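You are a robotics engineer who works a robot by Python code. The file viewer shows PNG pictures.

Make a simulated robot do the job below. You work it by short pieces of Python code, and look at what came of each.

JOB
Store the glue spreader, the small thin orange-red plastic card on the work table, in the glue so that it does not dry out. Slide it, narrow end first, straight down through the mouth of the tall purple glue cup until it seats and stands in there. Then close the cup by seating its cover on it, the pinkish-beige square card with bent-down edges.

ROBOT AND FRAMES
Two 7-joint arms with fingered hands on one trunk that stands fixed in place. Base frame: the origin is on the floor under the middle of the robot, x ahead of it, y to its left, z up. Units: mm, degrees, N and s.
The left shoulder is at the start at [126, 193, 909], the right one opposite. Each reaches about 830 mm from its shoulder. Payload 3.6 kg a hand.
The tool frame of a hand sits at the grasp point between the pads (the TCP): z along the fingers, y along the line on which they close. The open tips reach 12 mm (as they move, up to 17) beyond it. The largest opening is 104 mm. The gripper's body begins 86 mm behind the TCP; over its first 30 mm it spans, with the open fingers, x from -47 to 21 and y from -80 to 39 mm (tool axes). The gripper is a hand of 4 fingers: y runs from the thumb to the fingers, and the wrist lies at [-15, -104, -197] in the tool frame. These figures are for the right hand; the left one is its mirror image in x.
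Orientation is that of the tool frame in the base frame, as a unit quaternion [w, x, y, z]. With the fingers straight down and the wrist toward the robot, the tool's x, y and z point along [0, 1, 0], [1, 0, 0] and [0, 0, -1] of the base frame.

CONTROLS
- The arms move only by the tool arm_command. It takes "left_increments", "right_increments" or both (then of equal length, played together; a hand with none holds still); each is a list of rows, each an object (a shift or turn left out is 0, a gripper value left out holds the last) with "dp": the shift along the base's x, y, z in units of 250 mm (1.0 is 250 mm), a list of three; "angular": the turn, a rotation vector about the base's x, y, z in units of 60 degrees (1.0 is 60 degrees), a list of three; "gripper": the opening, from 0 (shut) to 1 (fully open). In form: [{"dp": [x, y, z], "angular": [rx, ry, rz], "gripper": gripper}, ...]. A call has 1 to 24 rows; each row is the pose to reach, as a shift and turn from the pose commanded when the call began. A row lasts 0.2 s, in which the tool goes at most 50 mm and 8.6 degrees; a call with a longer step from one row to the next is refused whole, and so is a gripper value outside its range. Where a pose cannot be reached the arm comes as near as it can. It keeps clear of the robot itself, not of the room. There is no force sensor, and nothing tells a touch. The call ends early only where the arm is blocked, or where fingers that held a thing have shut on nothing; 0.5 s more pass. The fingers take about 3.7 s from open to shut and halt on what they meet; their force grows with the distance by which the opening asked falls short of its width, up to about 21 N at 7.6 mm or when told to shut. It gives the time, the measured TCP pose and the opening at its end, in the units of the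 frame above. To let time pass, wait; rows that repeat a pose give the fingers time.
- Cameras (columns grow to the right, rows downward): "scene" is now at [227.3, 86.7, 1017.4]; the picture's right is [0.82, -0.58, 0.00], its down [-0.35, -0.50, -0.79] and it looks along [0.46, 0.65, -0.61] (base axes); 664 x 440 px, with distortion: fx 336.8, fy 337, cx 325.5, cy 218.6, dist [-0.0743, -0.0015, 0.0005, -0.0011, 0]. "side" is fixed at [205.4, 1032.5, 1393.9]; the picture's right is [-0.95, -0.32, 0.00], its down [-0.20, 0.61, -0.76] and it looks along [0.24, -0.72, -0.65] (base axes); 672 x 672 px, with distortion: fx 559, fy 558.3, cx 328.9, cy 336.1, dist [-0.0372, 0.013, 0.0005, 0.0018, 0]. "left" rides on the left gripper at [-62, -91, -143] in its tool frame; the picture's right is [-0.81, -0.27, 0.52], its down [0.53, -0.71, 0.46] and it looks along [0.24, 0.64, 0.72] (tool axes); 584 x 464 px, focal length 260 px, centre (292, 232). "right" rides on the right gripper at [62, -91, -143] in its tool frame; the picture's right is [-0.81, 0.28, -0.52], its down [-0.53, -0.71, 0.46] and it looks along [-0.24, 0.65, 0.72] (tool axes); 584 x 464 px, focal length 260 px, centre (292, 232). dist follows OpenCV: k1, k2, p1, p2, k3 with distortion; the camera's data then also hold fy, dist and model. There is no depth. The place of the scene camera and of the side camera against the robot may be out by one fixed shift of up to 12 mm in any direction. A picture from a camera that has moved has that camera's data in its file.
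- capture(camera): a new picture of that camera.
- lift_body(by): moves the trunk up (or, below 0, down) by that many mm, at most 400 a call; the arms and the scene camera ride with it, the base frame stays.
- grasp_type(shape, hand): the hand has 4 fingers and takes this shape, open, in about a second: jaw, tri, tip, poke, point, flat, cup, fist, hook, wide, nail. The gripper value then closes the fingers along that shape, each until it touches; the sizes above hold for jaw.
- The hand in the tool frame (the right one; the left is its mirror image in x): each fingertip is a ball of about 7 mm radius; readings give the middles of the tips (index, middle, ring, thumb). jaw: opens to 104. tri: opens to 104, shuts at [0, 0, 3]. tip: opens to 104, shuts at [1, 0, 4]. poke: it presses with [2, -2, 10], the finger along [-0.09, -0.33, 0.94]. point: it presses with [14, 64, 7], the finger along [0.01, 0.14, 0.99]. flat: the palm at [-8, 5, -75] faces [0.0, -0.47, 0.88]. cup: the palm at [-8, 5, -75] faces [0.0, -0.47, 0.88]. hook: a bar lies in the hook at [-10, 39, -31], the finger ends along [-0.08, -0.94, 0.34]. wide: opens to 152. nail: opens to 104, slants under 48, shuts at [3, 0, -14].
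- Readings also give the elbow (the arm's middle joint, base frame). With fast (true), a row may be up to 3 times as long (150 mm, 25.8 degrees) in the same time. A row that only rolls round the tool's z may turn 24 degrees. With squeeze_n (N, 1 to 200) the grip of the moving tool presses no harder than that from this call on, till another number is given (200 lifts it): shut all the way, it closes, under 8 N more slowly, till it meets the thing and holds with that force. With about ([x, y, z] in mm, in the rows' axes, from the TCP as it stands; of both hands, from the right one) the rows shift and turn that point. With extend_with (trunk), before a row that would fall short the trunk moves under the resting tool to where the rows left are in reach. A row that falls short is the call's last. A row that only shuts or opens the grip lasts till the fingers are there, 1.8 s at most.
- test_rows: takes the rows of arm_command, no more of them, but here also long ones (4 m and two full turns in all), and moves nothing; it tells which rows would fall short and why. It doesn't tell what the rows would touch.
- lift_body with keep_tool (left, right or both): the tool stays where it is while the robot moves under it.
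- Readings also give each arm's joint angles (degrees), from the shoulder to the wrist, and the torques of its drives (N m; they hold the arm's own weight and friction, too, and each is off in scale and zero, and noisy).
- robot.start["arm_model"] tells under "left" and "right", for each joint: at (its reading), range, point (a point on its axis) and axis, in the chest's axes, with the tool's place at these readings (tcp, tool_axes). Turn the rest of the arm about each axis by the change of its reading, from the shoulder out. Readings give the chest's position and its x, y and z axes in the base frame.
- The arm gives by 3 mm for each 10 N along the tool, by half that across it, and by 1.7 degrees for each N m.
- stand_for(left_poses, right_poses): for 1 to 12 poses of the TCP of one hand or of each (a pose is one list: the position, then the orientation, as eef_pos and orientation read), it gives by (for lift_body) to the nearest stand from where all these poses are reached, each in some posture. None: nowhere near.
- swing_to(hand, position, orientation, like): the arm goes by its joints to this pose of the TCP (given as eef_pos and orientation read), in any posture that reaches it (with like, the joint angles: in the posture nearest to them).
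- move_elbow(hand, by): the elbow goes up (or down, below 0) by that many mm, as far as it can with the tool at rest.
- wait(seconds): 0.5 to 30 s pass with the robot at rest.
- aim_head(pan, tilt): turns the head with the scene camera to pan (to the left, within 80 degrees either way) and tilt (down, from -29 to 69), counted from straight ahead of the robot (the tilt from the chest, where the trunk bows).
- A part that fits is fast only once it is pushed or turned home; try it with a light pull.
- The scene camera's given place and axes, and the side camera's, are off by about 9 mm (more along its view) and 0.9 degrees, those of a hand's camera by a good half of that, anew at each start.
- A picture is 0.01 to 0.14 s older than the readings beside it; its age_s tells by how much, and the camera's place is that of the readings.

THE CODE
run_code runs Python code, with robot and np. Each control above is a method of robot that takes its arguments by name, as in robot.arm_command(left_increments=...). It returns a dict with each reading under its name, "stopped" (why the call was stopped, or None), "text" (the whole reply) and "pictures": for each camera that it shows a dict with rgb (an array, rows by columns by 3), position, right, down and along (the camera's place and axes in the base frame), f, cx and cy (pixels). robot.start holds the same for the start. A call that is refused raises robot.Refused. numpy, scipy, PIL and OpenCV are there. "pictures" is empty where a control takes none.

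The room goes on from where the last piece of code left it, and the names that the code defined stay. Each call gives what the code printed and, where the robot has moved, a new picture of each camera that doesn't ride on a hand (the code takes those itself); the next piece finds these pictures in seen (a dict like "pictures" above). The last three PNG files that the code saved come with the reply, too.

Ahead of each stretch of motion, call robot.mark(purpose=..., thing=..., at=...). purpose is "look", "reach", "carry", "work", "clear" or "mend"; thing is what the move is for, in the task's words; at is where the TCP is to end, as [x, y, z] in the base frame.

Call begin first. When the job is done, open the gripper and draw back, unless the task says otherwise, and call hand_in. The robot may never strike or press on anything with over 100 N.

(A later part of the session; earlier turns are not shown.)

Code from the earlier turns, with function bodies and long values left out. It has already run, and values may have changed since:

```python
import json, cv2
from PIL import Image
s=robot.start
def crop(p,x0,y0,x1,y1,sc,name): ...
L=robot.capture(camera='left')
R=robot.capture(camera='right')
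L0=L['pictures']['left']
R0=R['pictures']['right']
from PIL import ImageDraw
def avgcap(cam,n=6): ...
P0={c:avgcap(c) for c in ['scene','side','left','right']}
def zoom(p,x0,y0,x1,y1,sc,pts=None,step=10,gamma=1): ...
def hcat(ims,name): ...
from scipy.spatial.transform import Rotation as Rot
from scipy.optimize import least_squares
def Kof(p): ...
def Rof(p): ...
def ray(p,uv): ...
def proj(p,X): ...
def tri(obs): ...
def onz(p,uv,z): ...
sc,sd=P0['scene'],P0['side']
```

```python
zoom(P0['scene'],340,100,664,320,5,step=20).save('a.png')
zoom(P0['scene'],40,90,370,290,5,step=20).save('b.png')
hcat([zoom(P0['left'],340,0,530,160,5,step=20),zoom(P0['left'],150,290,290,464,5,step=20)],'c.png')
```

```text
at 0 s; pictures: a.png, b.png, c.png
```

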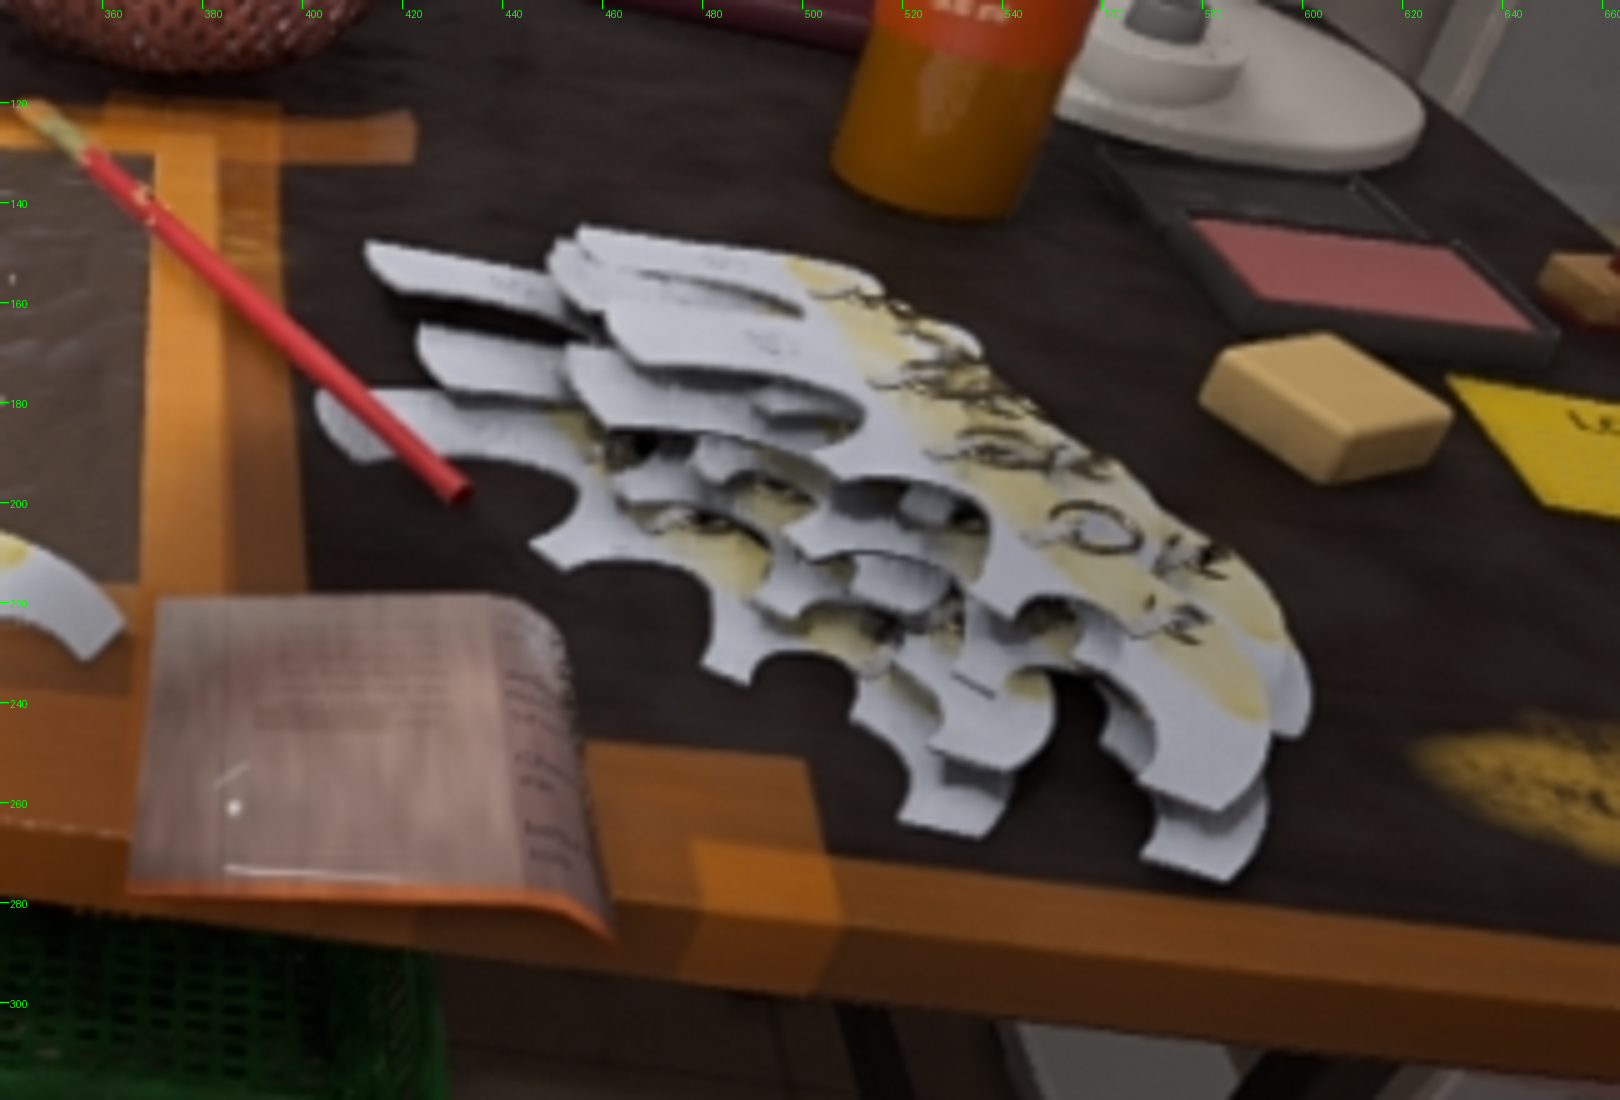

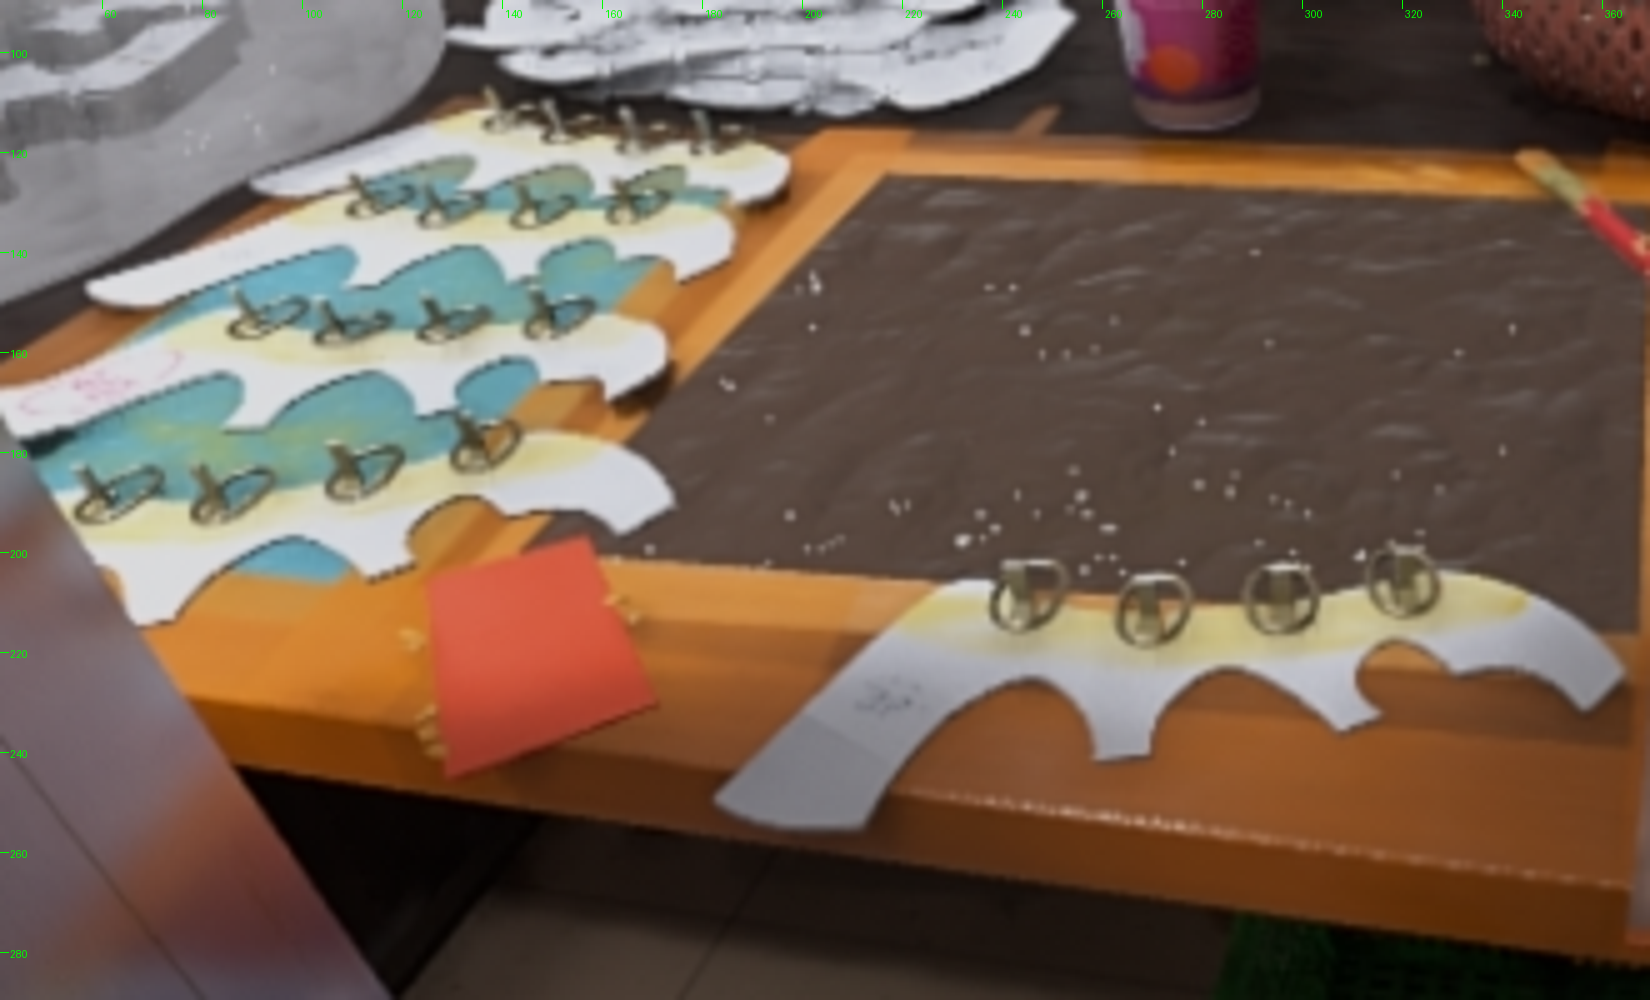

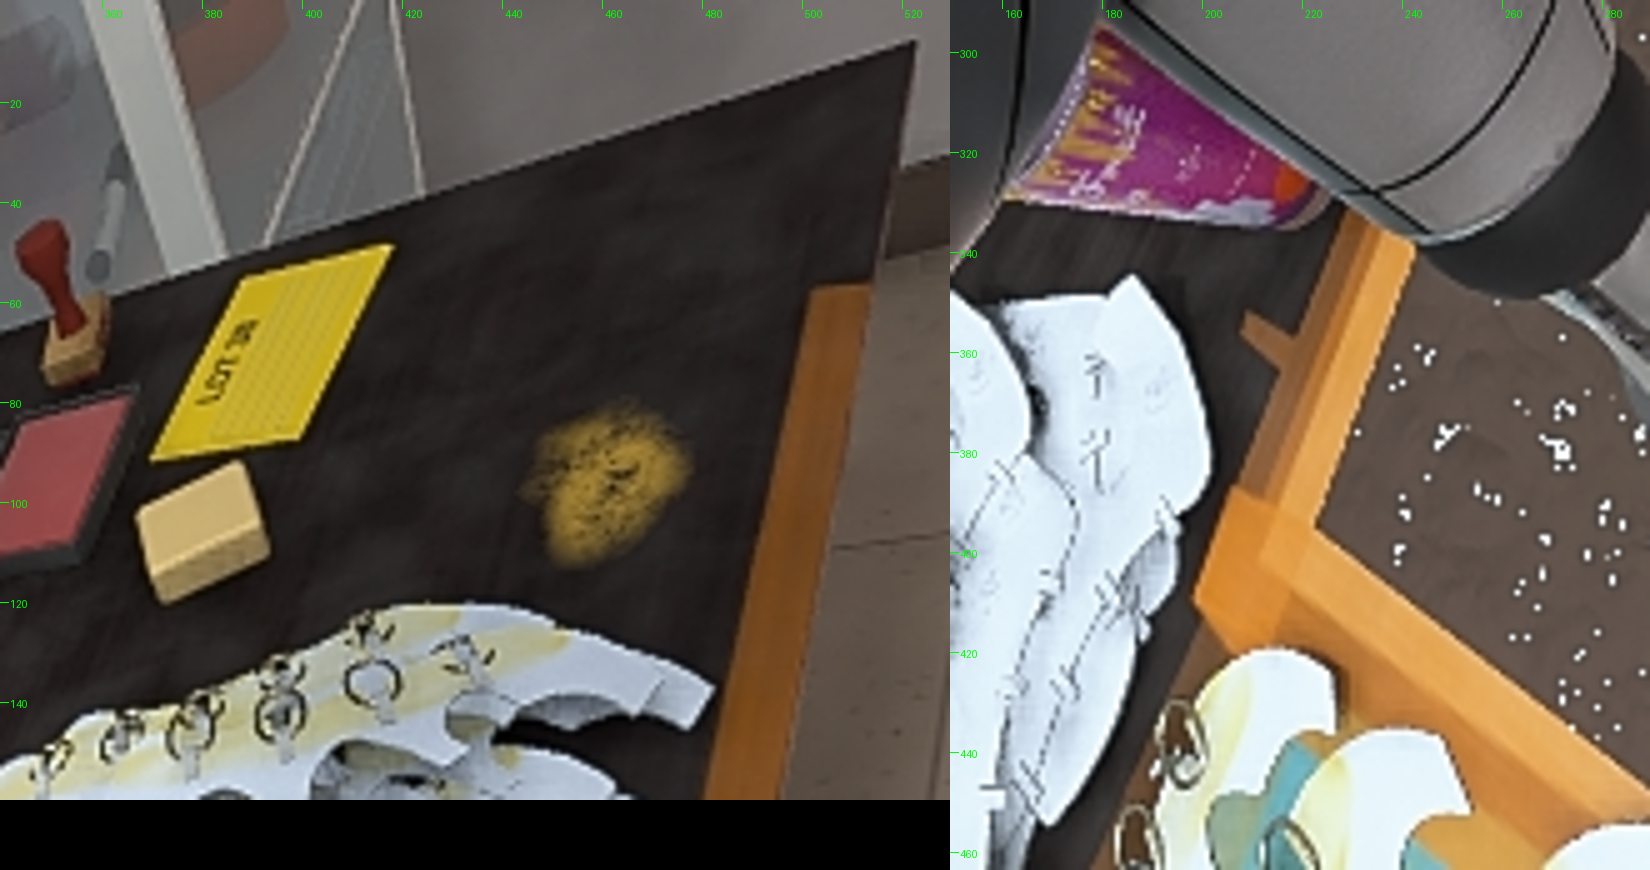

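```python
CR={'LA':('left',300,160),'RA':('right',0,80),'DA':('side',120,200),'SA':('scene',340,100),'SB':('scene',40,90),'LB':('left',340,0),'LC':('left',150-190,290)}
def O(**k):
    o={}
    for n,(X,Y) in k.items():
        if n in CR: c,x0,y0=CR[n]; o[c]=(x0+X/5-.5,y0+Y/5-.5)
        else: o[n]=(X,Y)
    return o
OBS={
'T1':O(LA=(765,104),RA=(867,769),DA=(858,448),SA=(805,761)),
'T2':O(LA=(863,185),RA=(780,876),DA=(965,467),SA=(692,841)),
'Y1':O(LB=(149,461),RA=(1326,287),DA=(118,254),SA=(1446,375)),
'Y2':O(LB=(244,277),RA=(1529,326),DA=(85,116)),
'Y3':O(LB=(395,243),RA=(1574,442),DA=(252,85)),
'Y4':O(LB=(300,439),RA=(1366,412),DA=(294,219),SA=(1545,505)),
'T3':O(LB=(811,289),RA=(1556,748),DA=(676,104)),
'M1':O(LA=(530,514),RA=(162,722),DA=(944,717),SA=(138,584)),
'M2':O(DA=(175,1006),SA=(156,155)),
'M3':O(LC=(1315,527),SB=(885,173),side=(233,562)),
'W1':O(LA=(645,566),RA=(113,853),DA=(1047,699),SA=(86,661)),
'W2':O(LA=(596,530),RA=(155,789),DA=(995,696),SA=(125,624)),
'W3':O(LA=(772,1431),DA=(1519,1008),SB=(713,799)),
'W4':O(LA=(809,1253),DA=(1459,928),SB=(864,828)),
'W5':O(LA=(705,998),DA=(1300,867),SB=(1095,760)),
'W6':O(LA=(696,946),DA=(1273,848),SB=(1150,755)),
'W7':O(LA=(665,770),DA=(1167,784),SB=(1340,731)),
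'W8':O(LA=(643,733),DA=(1138,775),SB=(1383,714)),
'c1':O(LA=(557,497),RA=(194,738),side=(309.8,339),scene=(371,218.8)),
'c2':O(LA=(948,571),RA=(236,1118),side=(359.8,322.5),scene=(364.7,278.3)),
'c3':O(RA=(728,1007),SA=(615,945)),
'cd':O(LA=(762,477),RA=(350,937),DA=(1035,642),SA=(234,807)),
'Q1':O(LA=(502,232),RA=(613,581),DA=(738,578),SA=(529,544)),
'Q2':O(LA=(536,213),RA=(651,608),DA=(754,555),SA=(565,571)),
'Q3':O(LA=(661,148),RA=(779,694),DA=(808,488),SA=(701,663)),
'Q4':O(LA=(684,122),RA=(820,708),DA=(809,471),SA=(749,685)),
'Q5':O(LA=(103,277),RA=(374,169),DA=(376,741),SA=(365,241)),
's1':O(scene=(124.6,205.3),side=(434.7,478)),'s2':O(scene=(157,196.2),side=(404,466.7)),
's3':O(scene=(171.3,230),side=(418.7,421.2),LA=(601,1503)),'s4':O(scene=(128.8,245.3),side=(452.3,429.8)),
'V1':O(SB=(676,503),DA=(1331,1313),LA=(222,1470)),'V2':O(SB=(622,535),DA=(1400,1309)),
}
def adj(p,d):
    q=dict(p); Rm=Rof(p); R2=Rm@Rot.from_rotvec(np.radians(d[3:])).as_matrix()
    q['position']=p['position']+Rm@d[:3]; q['right'],q['down'],q['along']=R2.T; return q
VIEWS={c:(c,P0[c]) for c in P0}
cams=['scene','side','left','right']
FLAT=['T1','T2','T3','M1','M2','M3','Y1','Y2','Y3','Y4']
KNOWN=[]
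def BA(verbose=True):
    global CAL,PT,ZT
    names=list(OBS); X0=np.array([tri([(VIEWS[c][1],uv) for c,uv in OBS[n].items()])[0] for n in names])
    def f(x):
        D=dict(zip(cams,x[:24].reshape(4,6))); X=x[25:].reshape(-1,3); r=[]
        V={v:adj(p,D[c]) for v,(c,p) in VIEWS.items()}
        for v in V:
            idx=[i for i,n in enumerate(names) if v in OBS[n]]
            if idx: r+=list(((proj(V[v],X[idx])-np.array([OBS[names[i]][v] for i in idx]))/0.4).ravel())
        for v,Xk,uv,sg in KNOWN: r+=list((proj(V[v],Xk)[0]-uv)/sg)
        for n in FLAT: r.append((X[names.index(n),2]-x[24])/0.5)
        for c in cams:
            sp,sa=(7,.55) if c in('scene','side') else (3,.3)
            r+=list(D[c][:3]/sp)+list(D[c][3:]/sa)
        return np.array(r)
    so=least_squares(f,np.r_[np.zeros(24),750,X0.ravel()],loss='soft_l1',f_scale=2)
    CAL=dict(zip(cams,so.x[:24].reshape(4,6))); PT=dict(zip(names,so.x[25:].reshape(-1,3))); ZT=so.x[24]
    cov=np.linalg.inv(so.jac.T@so.jac)
    print('rms',np.sqrt(np.mean(so.fun**2)),'max',abs(so.fun).max(),'ZT',ZT,np.sqrt(cov[24,24]));print(CAL)
    if verbose:
        for i,n in enumerate(names): print(n,PT[n],np.sqrt(np.diag(cov)[25+3*i:28+3*i]))
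BA()
C={c:adj(P0[c],CAL[c]) for c in cams}
def RQ(q): return Rot.from_quat([q[1],q[2],q[3],q[0]])
def tips(st,h): return np.array(st[h+'_eef_pos'])+RQ(st[h+'_orientation']).apply(st[h+'_fingertips'])
hcat([zoom(C['side'],280,100,420,260,6,pts=proj(C['side'],np.r_[tips(s,'left'),tips(s,'right')])),zoom(C['left'],230,180,360,410,4,pts=proj(C['left'],tips(s,'left')))],'a.png')
```

```text
rms 0.9570562208965585 max 10.04759075758244 ZT 733.8995904191864 4.265059610609775
{'scene': array([ 3.44,  3.92,  7.69, -1.05, -0.38, -0.26]), 'side': array([ 1.11,  1.59,  4.6 , -0.72, -0.11,  0.03]), 'left': array([-2.17,  1.  ,  1.  , -0.06,  0.09,  0.23]), 'right': array([ 2.65,  1.02, -1.96, -0.46, -0.38, -0.1 ])}
T1 [564.48 200.13 733.47] [3.31 2.77 4.27]
T2 [518.93 200.02 733.9 ] [3.02 2.72 4.27]
Y1 [925.02 171.09 734.33] [6.22 3.55 4.3 ]
Y2 [1009.71   68.27  734.02] [7.13 4.3  4.29]
Y3 [948.37  18.59 733.86] [6.62 4.48 4.3 ]
Y4 [864.88 121.41 733.99] [5.74 3.64 4.29]
T3 [747.1  -28.6  733.84] [4.92 4.5  4.3 ]
M1 [476.34 342.2  733.96] [2.76 2.44 4.26]
M2 [660.67 548.5  733.47] [4.02 3.32 4.29]
M3 [423.15 752.41 734.14] [2.88 4.36 4.27]
W1 [443.36 323.9  736.5 ] [2.6  2.4  4.23]
W2 [460.5  329.13 736.93] [2.68 2.41 4.23]
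W3 [255.3  416.6  736.38] [2.3  2.47 4.23]
W4 [281.74 388.28 735.5 ] [2.27 2.4  4.24]
W5 [336.31 377.58 736.33] [2.29 2.39 4.23]
W6 [347.77 371.99 736.24] [2.31 2.39 4.23]
W7 [389.9  353.03 736.3 ] [2.41 2.38 4.24]
W8 [401.29 352.05 736.63] [2.45 2.39 4.24]
c1 [475.79 333.29 736.09] [2.76 2.43 4.24]
c2 [403.83 261.34 735.53] [2.45 2.42 4.24]
c3 [476.42 189.36 738.02] [2.89 2.72 4.42]
cd [455.28 278.68 717.9 ] [2.71 2.49 4.52]
Q1 [575.5  293.77 735.14] [3.36 2.57 4.27]
Q2 [574.32 280.35 735.32] [3.36 2.58 4.27]
Q3 [570.61 234.97 736.03] [3.35 2.67 4.27]
Q4 [574.89 223.24 734.94] [3.39 2.71 4.28]
Q5 [652.19 429.25 747.49] [3.89 2.83 4.21]
s1 [212.32 553.79 736.34] [2.49 3.1  4.23]
s2 [256.67 548.9  736.69] [2.41 3.07 4.23]
s3 [253.65 459.9  736.58] [2.33 2.62 4.22]
s4 [202.53 460.95 736.77] [2.44 2.68 4.22]
V1 [282.94 549.86 736.98] [2.37 3.04 4.22]
V2 [264.85 541.92 736.79] [2.39 3.03 4.23]
at 0 s; pictures: a.png
```

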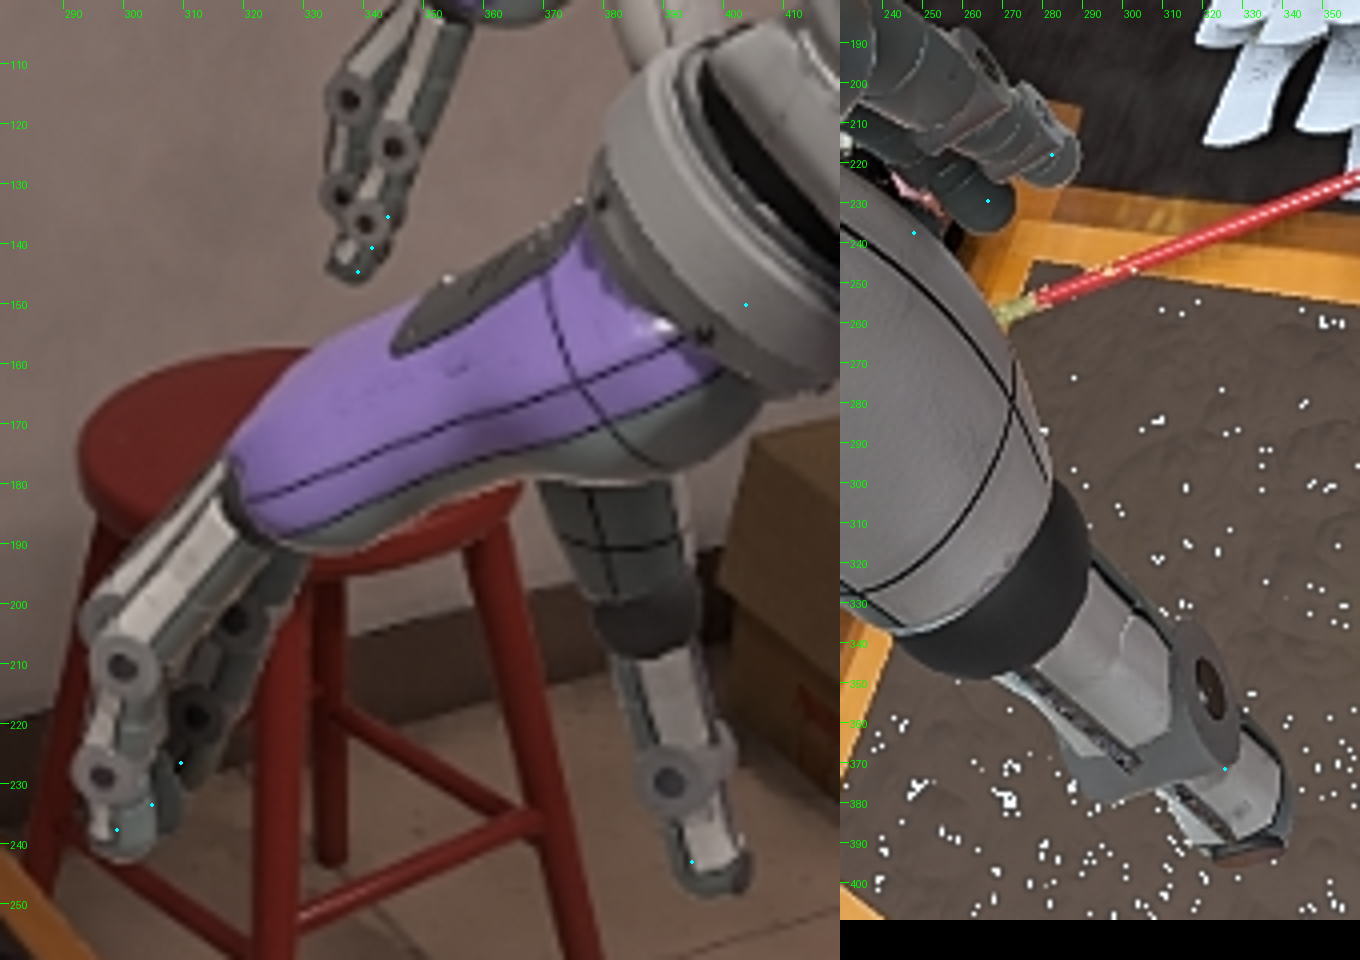

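```python
del OBS['cd']
tl=tips(s,'left');tr=tips(s,'right')
KNOWN=[('side',tl[2],np.array([299.5,237.5]),1.5),('side',tl[3],np.array([397.3,242.5]),1.5),('side',tr[0],np.array([338.5,143]),1.5)]
BA()
C={c:adj(P0[c],CAL[c]) for c in cams}
E=[onz(C['side'],uv,ZT) for uv in [(422.3,410),(434.5,425.3),(451.5,445.5),(469.5,466.5),O(DA=(1160,630))['side'],O(DA=(1345,852))['side'],O(DA=(975,415))['side']]]
E+=[onz(C['left'],O(LA=x)['left'],ZT) for x in [(975,0),(937,242),(875,560),(785,1055),(695,1515)]]
E+=[onz(C['scene'],O(SB=x)['scene'],ZT) for x in [(190,696),(900,790),(1300,842),(1620,884)]]
E=np.array(E);print(E)
m=E[:7,:2].mean(0);u=np.linalg.svd(E[:7,:2]-m)[2][0];u*=np.sign(u[0]);nrm=np.array([-u[1],u[0]]);print(m,u,nrm,(E[:,:2]-m)@nrm)
for n in ['s1','s2','s3','s4','c1','c2','c3','W3','W4','T1','T2','T3']: print(n,(PT[n][:2]-m)@u,(PT[n][:2]-m)@nrm)
# cup rim (outer edge)
rs=[(65+(X-560)/6-.5,415+Y/6-.5) for X,Y in [(640,285),(660,210),(720,145),(800,95),(900,72),(980,85),(1040,130),(1064,200),(1040,285),(980,348),(900,395),(810,412),(720,395),(660,350)]]
rc=[(240+X/8-.5,25+Y/8-.5) for X,Y in [(119,128),(270,96),(423,133),(180,103),(360,104)]]
bs=[(65+(X-560)/6-.5,415+Y/6-.5) for X,Y in [(915,718),(950,745),(1000,754),(1060,738),(1110,700),(1145,645)]]
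bc=[(240+X/8-.5,25+Y/8-.5) for X,Y in [(222,705),(260,724),(315,731),(370,724),(408,703)]]
th=np.linspace(0,2*np.pi,1441)
def circ(x): return np.c_[x[0]+x[3]*np.cos(th),x[1]+x[3]*np.sin(th),x[2]+0*th]
def cres(x,sets):
    r=[]
    for p,pts in sets:
        c=proj(p,circ(x)).astype(np.float32)
        r+=[cv2.pointPolygonTest(c,(float(a),float(b)),True) for a,b in pts]
    return np.array(r)
so=least_squares(lambda x:cres(x,[(C['side'],rs),(C['scene'],rc)]),[560,740,880,44],diff_step=1e-4);print(so.x,so.fun);RIM=so.x
so=least_squares(lambda x:cres(x,[(C['side'],bs),(C['scene'],bc)]),[560,740,734,28],diff_step=1e-4);print(so.x,so.fun)
so=least_squares(lambda x:cres([x[0],x[1],ZT,x[2]],[(C['side'],bs),(C['scene'],bc)]),[560,740,28],diff_step=1e-4);print(so.x,so.fun)
zoom(P0['scene'],40,200,664,440,2,step=40,gamma=.45).save('a.png')
zoom(P0['side'],330,0,672,672,2,step=40,gamma=.8).save('b.png')
```

```text
rms 0.5579072665104078 max 1.871725116717361 ZT 733.1043757261348 2.8489429510443554
{'scene': array([ 3.27,  4.39,  9.1 , -1.03, -0.29, -0.22]), 'side': array([-0.24,  2.27,  6.31, -0.71, -0.08,  0.07]), 'left': array([-2.03,  1.14,  2.49, -0.01,  0.12,  0.27]), 'right': array([ 2.06,  0.82, -1.27, -0.51, -0.34, -0.07])}
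T1 [564.97 200.24 732.65] [2.23 2.69 2.86]
T2 [519.43 200.19 733.09] [1.99 2.64 2.85]
Y1 [925.41 170.69 733.53] [4.72 3.45 2.9 ]
Y2 [1009.96   67.85  733.22] [5.53 4.18 2.89]
Y3 [948.62  18.25 733.07] [5.11 4.34 2.89]
Y4 [865.24 121.12 733.18] [4.31 3.55 2.89]
T3 [747.4  -28.68 733.02] [3.69 4.34 2.9 ]
M1 [476.99 342.32 733.2 ] [1.75 2.17 2.84]
M2 [661.51 548.11 732.7 ] [2.88 2.62 2.88]
M3 [424.4  752.07 733.37] [2.06 3.18 2.87]
W1 [444.   324.07 735.77] [1.64 2.17 2.82]
W2 [461.13 329.28 736.2 ] [1.7  2.18 2.82]
W3 [256.36 416.85 735.62] [1.62 2.04 2.82]
W4 [282.72 388.53 734.75] [1.55 2.04 2.82]
W5 [337.22 377.79 735.57] [1.49 2.05 2.82]
W6 [348.65 372.19 735.48] [1.48 2.06 2.82]
W7 [390.71 353.22 735.53] [1.52 2.1  2.82]
W8 [402.09 352.21 735.85] [1.55 2.11 2.82]
c1 [476.42 333.42 735.35] [1.76 2.19 2.83]
c2 [404.42 261.61 734.78] [1.54 2.29 2.84]
c3 [476.82 189.58 737.22] [1.97 2.65 3.12]
Q1 [576.08 293.8  734.35] [2.25 2.39 2.86]
Q2 [574.88 280.39 734.52] [2.26 2.42 2.87]
Q3 [571.13 235.05 735.21] [2.27 2.56 2.86]
Q4 [575.4  223.32 734.12] [2.3  2.61 2.87]
Q5 [652.83 429.07 746.76] [2.69 2.39 2.84]
s1 [213.62 553.88 735.57] [1.9  2.35 2.82]
s2 [257.9  548.96 735.92] [1.76 2.32 2.82]
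s3 [254.76 460.09 735.83] [1.66 2.08 2.81]
s4 [203.72 461.17 736.01] [1.85 2.15 2.81]
V1 [284.13 549.91 736.22] [1.69 2.28 2.81]
V2 [266.06 541.98 736.02] [1.73 2.3  2.82]
[[254.47 433.86 733.1 ]
 [230.87 458.39 733.1 ]
 [200.3  488.46 733.1 ]
 [170.15 517.54 733.1 ]
 [417.85 272.16 733.1 ]
 [325.72 363.77 733.1 ]
 [527.53 166.02 733.1 ]
 [556.95 134.74 733.1 ]
 [490.19 198.6  733.1 ]
 [416.04 273.32 733.1 ]
 [319.81 368.42 733.1 ]
 [247.33 441.7  733.1 ]
 [150.25 539.91 733.1 ]
 [294.74 397.58 733.1 ]
 [364.01 328.57 733.1 ]
 [415.53 276.53 733.1 ]]
[303.84 385.74] [ 0.71 -0.7 ] [0.7  0.71] [-0.41  0.47  0.41 -0.06 -0.8  -0.28  0.66 -0.95 -2.36 -1.24 -1.12  0.16  1.9   2.04  1.55  0.69]
s1 -182.30705533088724 56.343389463662646
s2 -147.32411058109585 83.93455634208358
s3 -87.15199402324694 18.461057543837626
s4 -124.25025373500964 -16.615000438714752
c1 159.60859528425996 83.94733702318321
c2 158.78093314839583 -17.73757265662369
c3 260.90400465661844 -18.177124340914617
W3 -55.64762317207654 -11.20406183075683
W4 -16.996106870472033 -12.847872598671263
T1 316.17824708424615 51.31107925587043
T2 283.7902401975866 19.30327376835914
T3 606.8145535951458 16.448687023452088
[561.15 740.48 877.54  39.12] [ 0.11 -0.36  0.11 -0.27 -0.37  0.02  0.62  0.4  -0.39 -0.3  -0.64 -0.18  0.52  0.38  0.52 -0.55 -0.37 -0.65  0.07]
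[562.55 739.61 732.99  26.67] [ 0.14 -0.03 -0.21 -0.1   0.19 -0.17  0.21  0.36 -0.01 -0.18 -0.01]
[562.55 739.58  26.74] [ 0.16 -0.03 -0.23 -0.11  0.19 -0.14  0.22  0.33 -0.04 -0.21 -0.01]
at 0 s; pictures: a.png, b.png
```

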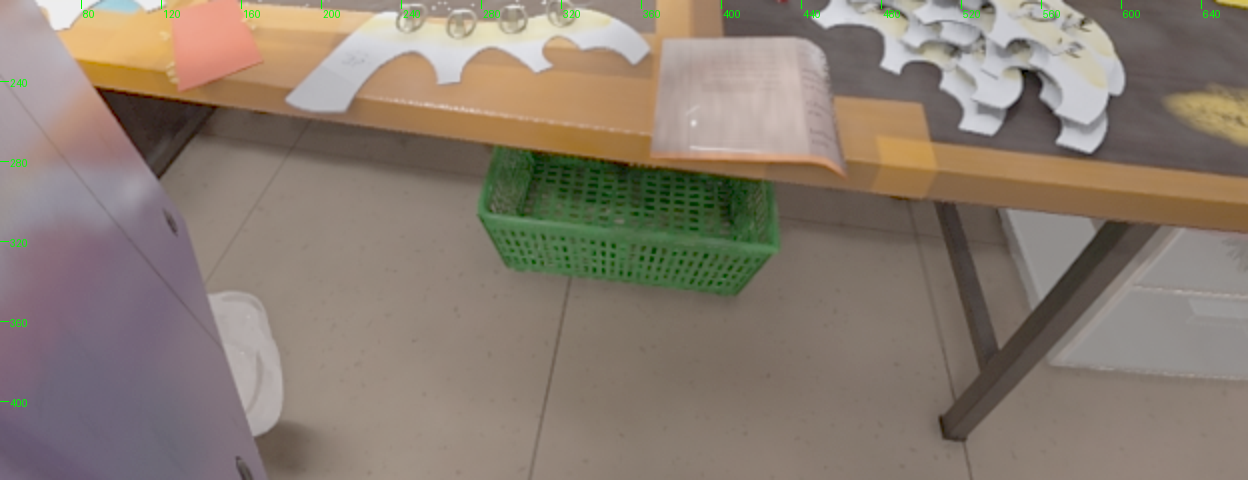

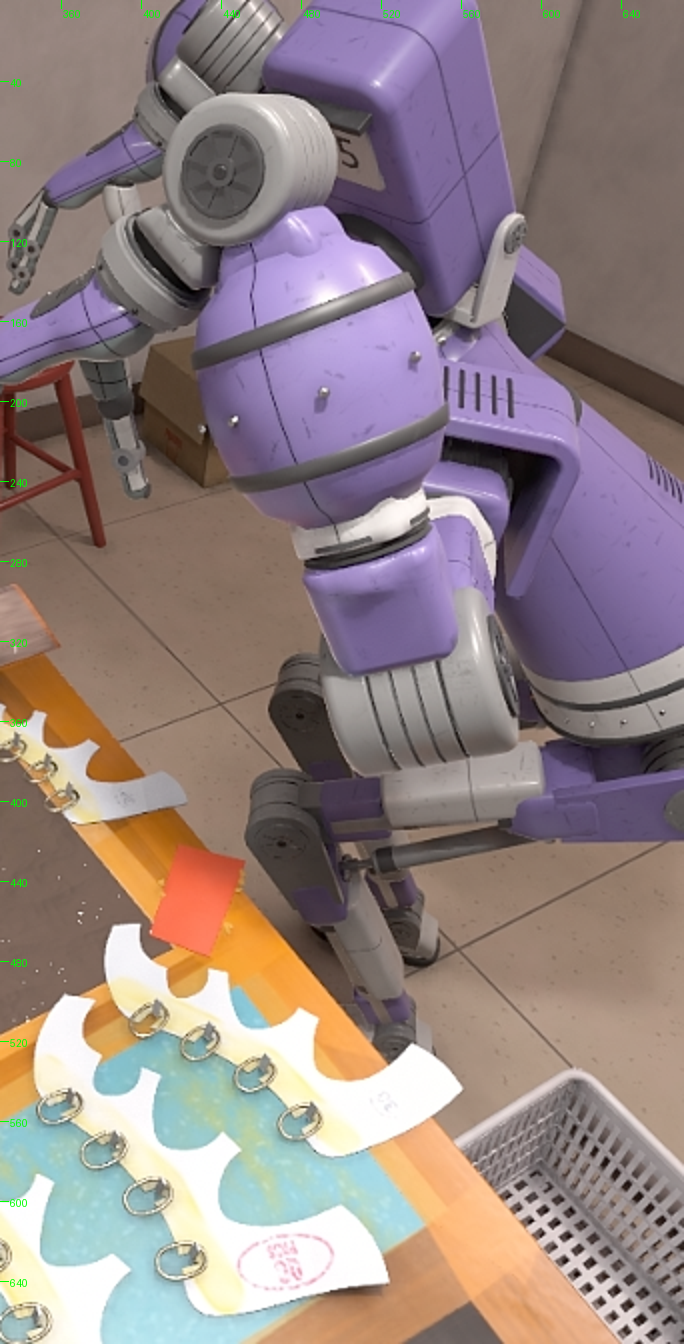

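```python
from scipy.spatial.transform import Slerp
from scipy.interpolate import PchipInterpolator, CubicSpline
EM,EU,EN=m.copy(),u.copy(),nrm.copy()
def ORI(yaw,pitch,roll=0):
    # pitch 0: fingers horizontal along yaw, fingers above thumb ; pitch 90: straight down
    B=Rot.from_matrix(np.array([[0,1,0],[0,0,1],[1,0,0]]).T)
    return Rot.from_euler('z',yaw,degrees=True)*Rot.from_euler('y',pitch,degrees=True)*Rot.from_euler('x',roll,degrees=True)*B
def QW(R): q=R.as_quat(); return [float(q[3]),*map(float,q[:3])]
print(QW(ORI(0,90)))
CMD={'p':np.array(s['left_eef_pos']),'R':RQ(s['left_orientation']),'g':1.0}
def mkrows(poses,base=None):
    b=base or CMD; rows=[]
    for p,R,g in poses:
        r={'dp':list(map(float,(np.array(p)-b['p'])/250)),'angular':list(map(float,np.degrees((R*b['R'].inv()).as_rotvec())/60))}
        if g is not None: r['gripper']=float(np.clip(g,0,1))
        rows.append(r)
    return rows
def test(wps):
    r=robot.test_rows(left_increments=mkrows([(w[:3],ORI(*w[3:]),None) for w in wps])); print(r['text']); return r
r=test([[350,450,920,5,60],[310,460,840,25,30],[250,440,790,60,18],[222,430,760,86,10],[222,445,735,86,0]]);print(r.keys())
r=test([[350,450,920,5,60],[310,460,840,25,30],[250,440,790,45,18],[222,445,735,45,0]])
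for w in [[562,740,990,52,90],[562,740,860,52,90],[562,740,990,52,80],[562,740,900,45,82],[476,261,742,45,82]]:
    print(w);test([w]); print(robot.stand_for(left_poses=[w[:3]+QW(ORI(*w[3:]))])['text'])
```

```text
[5.551115123125784e-17, 0.7071067811865476, 0.7071067811865476, 5.551115123125784e-17]
left hand would fall short: row 2, 3, 4, 5 (row 2: joint 4 at its end (1 is at the shoulder); short by 60.0 mm and 24.0 degrees; another posture of the arm reaches the last pose; with extend_with the robot looks for a place from which the rows are in reach)
left fingertips at the last pose, as now bent (base frame): [[229.0, 448.0, 794.0], [212.0, 450.0, 795.0], [194.0, 447.0, 796.0], [222.0, 447.0, 677.0]]
dict_keys(['stopped', 'text', 'left hand would fall short', 'left fingertips at the last pose, as now bent (base frame)', 'pictures'])
left hand would fall short: row 2, 3, 4 (row 2: joint 4 at its end (1 is at the shoulder); short by 60.0 mm and 24.0 degrees; another posture of the arm reaches the last pose; with extend_with the robot looks for a place from which the rows are in reach)
left fingertips at the last pose, as now bent (base frame): [[229.0, 443.0, 794.0], [217.0, 456.0, 795.0], [203.0, 465.0, 796.0], [224.0, 446.0, 677.0]]
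[562, 740, 990, 52, 90]
left hand would fall short: row 1 (row 1: the arm is stretched; short by 68.0 mm and 10.0 degrees; no clear posture reaches the last pose from here; it does with the tool turned by [24.0, -18.0, 0.0] degrees about the base axes; with extend_with the robot looks for a place from which the rows are in reach)
left fingertips at the last pose, as now bent (base frame): [[603.0, 782.0, 988.0], [590.0, 793.0, 987.0], [577.0, 804.0, 991.0], [526.0, 693.0, 989.0]]
by: None
[562, 740, 860, 52, 90]
left hand would fall short: row 1 (row 1: the arm is stretched; short by 14.0 mm and 2.0 degrees; no clear posture reaches the last pose from here; it does with the tool turned by [12.0, -9.0, 0.0] degrees about the base axes; with extend_with the robot looks for a place from which the rows are in reach)
left fingertips at the last pose, as now bent (base frame): [[603.0, 782.0, 858.0], [590.0, 793.0, 857.0], [577.0, 804.0, 861.0], [526.0, 693.0, 859.0]]
by: None
[562, 740, 990, 52, 80]
left hand would fall short: row 1 (row 1: the arm is stretched; short by 22.0 mm and 3.0 degrees; the last pose is in reach with the trunk moved by 100.0 mm; with extend_with the robot looks for a place from which the rows are in reach)
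left fingertips at the last pose, as now bent (base frame): [[603.0, 782.0, 998.0], [590.0, 793.0, 997.0], [577.0, 804.0, 1001.0], [527.0, 694.0, 978.0]]
by: None
[562, 740, 900, 45, 82]
every row is in reach
left fingertips at the last pose, as now bent (base frame): [[607.0, 777.0, 906.0], [596.0, 789.0, 905.0], [585.0, 802.0, 909.0], [521.0, 699.0, 890.0]]
by: None
[476, 261, 742, 45, 82]
left hand would fall short: row 1 (row 1: joint 4 at its end (1 is at the shoulder); short by 95.0 mm and 14.0 degrees; another posture of the arm reaches the last pose; with extend_with the robot looks for a place from which the rows are in reach)
left fingertips at the last pose, as now bent (base frame): [[521.0, 298.0, 748.0], [510.0, 310.0, 747.0], [499.0, 323.0, 751.0], [435.0, 220.0, 732.0]]
by: 0.0
at 0 s; pictures: scene, side
```

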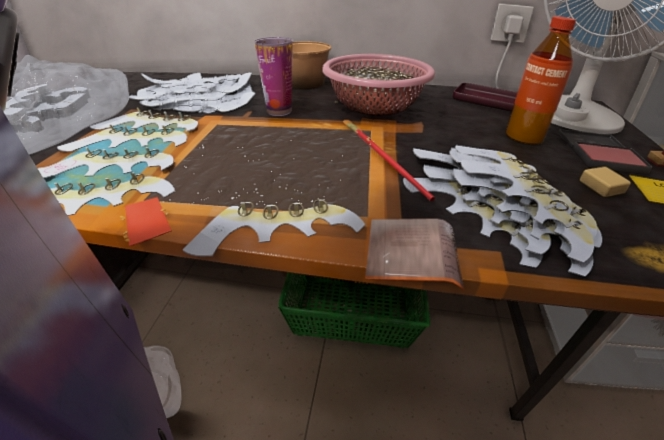

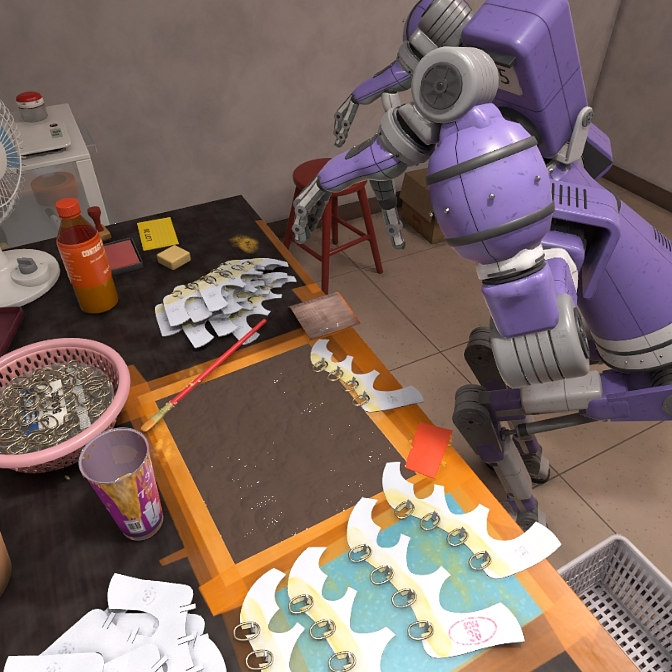

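```python
AM=s['arm_model']['left']; q0=np.array(AM['at']); QR=np.array(AM['range']); AP=np.array(AM['point']); AX=np.array(AM['axis']); AX/=np.linalg.norm(AX,axis=1)[:,None]
CH=(np.array(s['chest position']),np.array(s['chest axes']).T)
TA=np.array(AM['tool_axes']).T
def rod(a,t):
    K=np.array([[0,-a[2],a[1]],[a[2],0,-a[0]],[-a[1],a[0],0]]); return np.eye(3)+np.sin(t)*K+(1-np.cos(t))*K@K
def FK(q,ch=None):
    ch=ch or CH; Rm=ch[1].copy(); t=ch[0].copy(); pts=[];axs=[]
    for i in range(7):
        pts.append(Rm@AP[i]+t); axs.append(Rm@AX[i])
        Ri=rod(AX[i],np.radians(q[i]-q0[i])); t=t+Rm@(AP[i]-Ri@AP[i]); Rm=Rm@Ri
    return Rm@np.array(AM['tcp'])+t,Rm@TA,np.array(pts),np.array(axs)
def IK(p,R,q,ch=None,it=60,mg=1.0):
    q=np.array(q,float); Rt=R.as_matrix()
    for k in range(it):
        P,Rm,pts,axs=FK(q,ch); e=np.r_[p-P,200*cv2.Rodrigues(Rt@Rm.T)[0].ravel()]
        if np.linalg.norm(e)<.3: break
        J=np.r_[np.cross(axs,P-pts).T,200*axs.T]; w=np.ones(7)
        for _ in range(3):
            Jw=J*w; dq=np.degrees(w*(Jw.T@np.linalg.solve(Jw@Jw.T+100*np.eye(6),e)))
            bad=((q<=QR[:,0]+mg+1e-6)&(dq<0))|((q>=QR[:,1]-mg-1e-6)&(dq>0))
            if not bad.any(): break
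            w[bad]=0
        dq*=min(1,20/max(abs(dq).max(),1e-9)); q=np.clip(q+dq,QR[:,0]+mg,QR[:,1]-mg)
    return q,np.linalg.norm(e)
print(FK(q0)[0],FK(q0)[2])
for a in [2,10,20,30,100,130,144]:
    q=q0.copy();q[3]=a;p=FK(q)[2];print(a,np.linalg.norm(p[5]-p[1]))
rng=np.random.default_rng(0)
def allsol(w,n=40,ch=None):
    out=[]
    for i in range(n):
        q,e=IK(np.array(w[:3],float),ORI(*w[3:]),rng.uniform(QR[:,0],QR[:,1]),ch)
        if e<1 and all(np.abs(q-o).max()>15 for o in out): out.append(q)
    print(w)
    for q in sorted(out,key=lambda q:(q[5]>0,q[1])): p=FK(q,ch)[2]; print('  ',q.round(),'el',p[3].round(),'wr',p[5].round())
for w in [[222,445,735,86,0],[222,445,735,45,0],[231,500,742,0,90],[562,740,985,52,72],[562,740,860,52,84],[476,261,742,45,82],[445,230,745,45,0]]: allsol(w)
```

```text
[ 381.06  422.12 1017.53] [[ 125.85  124.31  909.84]
 [ 125.82  192.31  909.84]
 [ 125.24  285.41  919.86]
 [ 137.85  499.91  968.57]
 [ 184.27  498.53 1053.37]
 [ 276.54  437.08 1214.81]
 [ 309.72  437.09 1170.85]]
2 601.0130324670989
10 602.8828443457675
20 601.096527146042
30 594.7427723545517
100 430.71978783875545
130 307.1389341357256
144 241.87917300276195
[222, 445, 735, 86, 0]
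   [   2.  -20.   25.  133. -131.  -63.  115.] el [-50.  97. 669.] wr [193. 249. 631.]
   [  -8.   15.    5.  133. -113.  -96.   94.] el [-88. 274. 696.] wr [193. 249. 631.]
   [  -8.   32.   -4.  133. -109. -113.   88.] el [-62. 355. 718.] wr [193. 249. 631.]
   [ -1. -15.  21. 133.  53.  68. -69.] el [-64. 124. 670.] wr [193. 249. 631.]
   [ -8.  23.   1. 133.  69. 104. -89.] el [-79. 312. 705.] wr [193. 249. 631.]
[222, 445, 735, 45, 0]
   [ 73. -22. 134. 129. 119. -85. -90.] el [259.  95. 643.] wr [ 72. 316. 631.]
   [ -19.  -11.   35.  129. -144.  -56.  169.] el [-137.  150.  744.] wr [ 72. 316. 631.]
   [ -31.   10.   21.  129. -125.  -74.  150.] el [-159.  258.  796.] wr [ 72. 316. 631.]
   [ -40.   51.    2.  129. -108. -114.  130.] el [-66. 434. 856.] wr [ 72. 316. 631.]
   [-13. -19.  43. 129.  25.  50.   1.] el [-110.  110.  721.] wr [ 72. 316. 631.]
   [-36.  28.  13. 129.  64.  91. -40.] el [-137.  342.  829.] wr [ 72. 316. 630.]
[231, 500, 742, 0, 90]
   [ 151.   29.   84.  126.  -85. -112. -153.] el [371. 369. 992.] wr [127. 515. 939.]
   [-64.  29.  96. 126. 121. -47. -34.] el [-120.  371.  988.] wr [126. 515. 939.]
   [  -0.   35.   94.  126.   89. -103.  -20.] el [-39. 393. 735.] wr [127. 515. 939.]
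   [168. 146. -85. 126.  93. -93. -20.] el [-73. 391. 771.] wr [127. 515. 939.]
   [159.  28.  85. 126.  91. 104.  26.] el [ 358.  366. 1030.] wr [126. 515. 939.]
   [-64.  29.  96. 126. -59.  47. 146.] el [-120.  371.  988.] wr [127. 515. 939.]
   [ 12.  35.  93. 126. -96. 114. 160.] el [  5. 396. 705.] wr [127. 515. 939.]
   [168. 146. -85. 126. -87.  92. 160.] el [-74. 391. 772.] wr [127. 515. 939.]
[562, 740, 985, 52, 72]
   [ 168.   29.   91.   38. -104.  -51.  -24.] el [ 336.  369. 1060.] wr [ 451.  623. 1140.]
   [150.  35.  47.  38. -54. -69. -19.] el [ 352.  390. 1001.] wr [ 451.  623. 1140.]
   [145.  40.  31.  38. -36. -74. -14.] el [344. 405. 983.] wr [ 451.  623. 1140.]
   [145.  59. -29.  38.  19. -76.   6.] el [291. 451. 971.] wr [ 451.  623. 1140.]
   [156.  64. -62.  38.  40. -73.  14.] el [268. 461. 985.] wr [ 451.  623. 1140.]
   [169.  65. -92.  38.  56. -68.  18.] el [ 253.  463. 1002.] wr [ 451.  623. 1140.]
   [ -3. 115.  71.  38.  65. -65.  20.] el [ 246.  463. 1013.] wr [ 451.  623. 1140.]
   [-34. 120. 144.  38.  24. -76.   8.] el [286. 454. 973.] wr [ 451.  623. 1140.]
   [ 13. 123.  23.  38.  97. -53.  22.] el [ 238.  449. 1051.] wr [ 451.  623. 1140.]
   [ 11. 140. -30.  38. 163. -39.   6.] el [ 267.  405. 1092.] wr [ 451.  623. 1140.]
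   [ -34.  141. -146.   38.  -39.  -73.  -15.] el [346. 402. 986.] wr [ 451.  623. 1140.]
   [   5.  146.  -50.   38. -163.  -39.   -8.] el [ 291.  387. 1092.] wr [ 451.  623. 1140.]
   [169.  29.  92.  37.  74.  50. 157.] el [ 335.  370. 1062.] wr [ 451.  623. 1140.]
   [144.  42.  25.  37. 150.  75. 168.] el [340. 410. 978.] wr [ 451.  623. 1140.]
   [ 169.   65.  -92.   38. -124.   68. -162.] el [ 253.  463. 1002.] wr [ 451.  623. 1140.]
   [ -18.  115.  104.   38. -132.   70. -164.] el [260. 463. 992.] wr [ 451.  623. 1140.]
   [   3.  117.   55.   38. -106.   62. -159.] el [ 242.  460. 1024.] wr [ 451.  623. 1140.]
   [ -31.  118.  136.   37. -151.   75. -170.] el [280. 457. 977.] wr [ 451.  623. 1140.]
   [  12.  122.   28.   37.  -87.   55. -158.] el [ 238.  451. 1047.] wr [ 451.  623. 1140.]
   [  14.  134.  -12.   38.  -44.   43. -165.] el [ 251.  423. 1082.] wr [ 451.  623. 1140.]
[562, 740, 860, 52, 84]
   [ 160.   35.  103.   34. -112.  -52.  -20.] el [ 342.  395. 1012.] wr [ 473.  651. 1045.]
   [130.  47.  21.  34. -17. -77.  -7.] el [330. 429. 926.] wr [ 473.  651. 1045.]
   [133.  62. -34.  34.  32. -75.  10.] el [286. 461. 934.] wr [ 473.  651. 1045.]
   [ 162.   66. -109.   34.   76.  -63.   19.] el [261. 468. 975.] wr [ 473.  651. 1045.]
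   [-18. 113.  72.  34.  76. -63.  19.] el [261. 468. 975.] wr [ 473.  651. 1045.]
   [ -8. 116.  44.  34.  93. -58.  19.] el [259. 463. 993.] wr [ 473.  651. 1045.]
   [-45. 116. 136.  34.  39. -74.  12.] el [281. 463. 938.] wr [ 473.  651. 1045.]
   [ -1. 122.  17.  34. 116. -51.  17.] el [ 263.  454. 1014.] wr [ 473.  651. 1045.]
   [ -0. 127.  -4.  33. 140. -46.  12.] el [ 275.  441. 1028.] wr [ 474.  651. 1045.]
   [ -47.  136. -146.   34.  -30.  -75.  -11.] el [340. 419. 933.] wr [ 473.  651. 1045.]
   [147.  35.  74.  34. 103.  63. 159.] el [354. 396. 977.] wr [ 473.  651. 1045.]
   [166.  37. 119.  34.  45.  47. 165.] el [ 328.  402. 1027.] wr [ 473.  651. 1045.]
   [131.  45.  28.  34. 156.  76. 171.] el [336. 424. 930.] wr [ 473.  651. 1045.]
   [ 134.   63.  -40.   34. -144.   74. -169.] el [283. 462. 936.] wr [ 473.  651. 1045.]
   [ 166.   66. -118.   34.  -98.   61. -161.] el [260. 466. 981.] wr [ 474.  651. 1045.]
   [ -26.  113.   90.   34. -115.   66. -162.] el [264. 469. 963.] wr [ 473.  651. 1045.]
   [  -1.  121.   20.   34.  -67.   52. -162.] el [ 263.  455. 1012.] wr [ 473.  651. 1045.]
   [  -0.  130.  -12.   34.  -30.   45. -171.] el [ 280.  436. 1033.] wr [ 473.  651. 1045.]
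   [-10. 141. -51.  34.  29.  45. 169.] el [ 317.  408. 1033.] wr [ 473.  651. 1045.]
   [ -41.  142. -125.   34.  126.   70.  163.] el [352. 405. 953.] wr [ 473.  651. 1045.]
[476, 261, 742, 45, 82]
   [  70.  -19.    5.  143.  -54. -114.   -5.] el [287.  95. 659.] wr [373. 179. 923.]
   [ 169.   57. -127.  143.   61.  -99.  126.] el [ 287.  443. 1007.] wr [373. 179. 923.]
   [ 136.   63.  -90.  143.   53. -114.  116.] el [293. 457. 920.] wr [373. 179. 923.]
   [ -40.  117.   86.  143.   54. -113.  117.] el [292. 457. 928.] wr [373. 179. 923.]
   [ -20.  120.   63.  143.   59. -104.  123.] el [289. 450. 980.] wr [373. 179. 923.]
   [ 14. 146.  22. 143.  67. -71. 140.] el [ 276.  358. 1129.] wr [373. 179. 923.]
   [ 169.   57. -127.  143. -119.   99.  -54.] el [ 288.  443. 1007.] wr [373. 179. 923.]
   [ -44.  117.   90.  143. -126.  114.  -64.] el [293. 457. 920.] wr [373. 179. 923.]
   [   2.  130.   38.  143. -116.   89.  -49.] el [ 284.  420. 1056.] wr [373. 179. 923.]
   [  14.  146.   22.  143. -113.   71.  -40.] el [ 277.  358. 1129.] wr [373. 179. 923.]
[445, 230, 745, 45, 0]
   [  15.   -8.  -14.  125. -143.  -54.  107.] el [  9. 142. 623.] wr [295. 101. 641.]
   [  24.   15.  -30.  125. -122.  -74.   88.] el [ 53. 258. 612.] wr [295. 101. 641.]
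   [  55.   40.  -68.  125. -105. -110.   72.] el [192. 371. 661.] wr [295. 101. 641.]
   [ 13. -21.  -7. 125.  21.  48. -57.] el [  6.  78. 644.] wr [295. 101. 640.]
   [  59.   41.  -72.  125.   77.  114. -109.] el [207. 375. 669.] wr [295. 101. 641.]
at 0 s; pictures: none, as the robot has not moved
```

```python
import time
t0=time.time()
def sf(ws): return robot.stand_for(left_poses=[list(map(float,w[:3]))+QW(ORI(*w[3:])) for w in ws])['by']
for z in [860,975,1050,1150]:
    print(z,[(p,sf([[562,740,z,52,p]])) for p in [62,66,70,74,78,82]],time.time()-t0)
print(sf([[562,740,975,52,72],[562,740,860,52,76],[222,445,735,86,0],[476,261,742,45,82]]))
for w in [[562,740,975,52,78],[562,740,975,52,82],[562,740,975,52,85],[562,740,975,52,88],[562,740,860,52,86],[562,740,860,52,88]]:
    r=robot.test_rows(left_increments=mkrows([(w[:3],ORI(*w[3:]),None)])); print(w,r['text'].split('\n')[0])
```

```text
860 [(62, 0.0), (66, 0.0), (70, 0.0), (74, 0.0), (78, 0.0), (82, None)] 0.28922557830810547
975 [(62, 100.0), (66, 100.0), (70, 100.0), (74, None), (78, None), (82, None)] 0.5698156356811523
1050 [(62, 200.0), (66, 200.0), (70, 200.0), (74, None), (78, None), (82, None)] 0.8388731479644775
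1150 [(62, 300.0), (66, 300.0), (70, None), (74, None), (78, None), (82, None)] 1.158027172088623
100.0
[562, 740, 975, 52, 78] left hand would fall short: row 1 (row 1: the arm is stretched; short by 3.0 mm and 0.0 degrees; the last pose is in reach with the trunk moved by 50.0 mm; with extend_with the robot looks for a place from which the rows are in reach)
[562, 740, 975, 52, 82] left hand would fall short: row 1 (row 1: the arm is stretched; short by 23.0 mm and 3.0 degrees; the last pose is in reach with the trunk moved by 100.0 mm; with extend_with the robot looks for a place from which the rows are in reach)
[562, 740, 975, 52, 85] left hand would fall short: row 1 (row 1: the arm is stretched; short by 38.0 mm and 6.0 degrees; no clear posture reaches the last pose from here; it does with the tool turned by [30.0, 4.0, 2.0] degrees about the base axes; with extend_with the robot looks for a place from which the rows are in reach)
[562, 740, 975, 52, 88] left hand would fall short: row 1 (row 1: the arm is stretched; short by 53.0 mm and 8.0 degrees; no clear posture reaches the last pose from here; it does with the tool turned by [24.0, -18.0, 0.0] degrees about the base axes; with extend_with the robot looks for a place from which the rows are in reach)
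[562, 740, 860, 52, 86] every row is in reach
[562, 740, 860, 52, 88] left hand would fall short: row 1 (row 1: the arm is stretched; short by 5.0 mm and 1.0 degrees; no clear posture reaches the last pose from here; it does with the tool turned by [12.0, -9.0, 0.0] degrees about the base axes; with extend_with the robot looks for a place from which the rows are in reach)
at 0 s; pictures: scene, side
```

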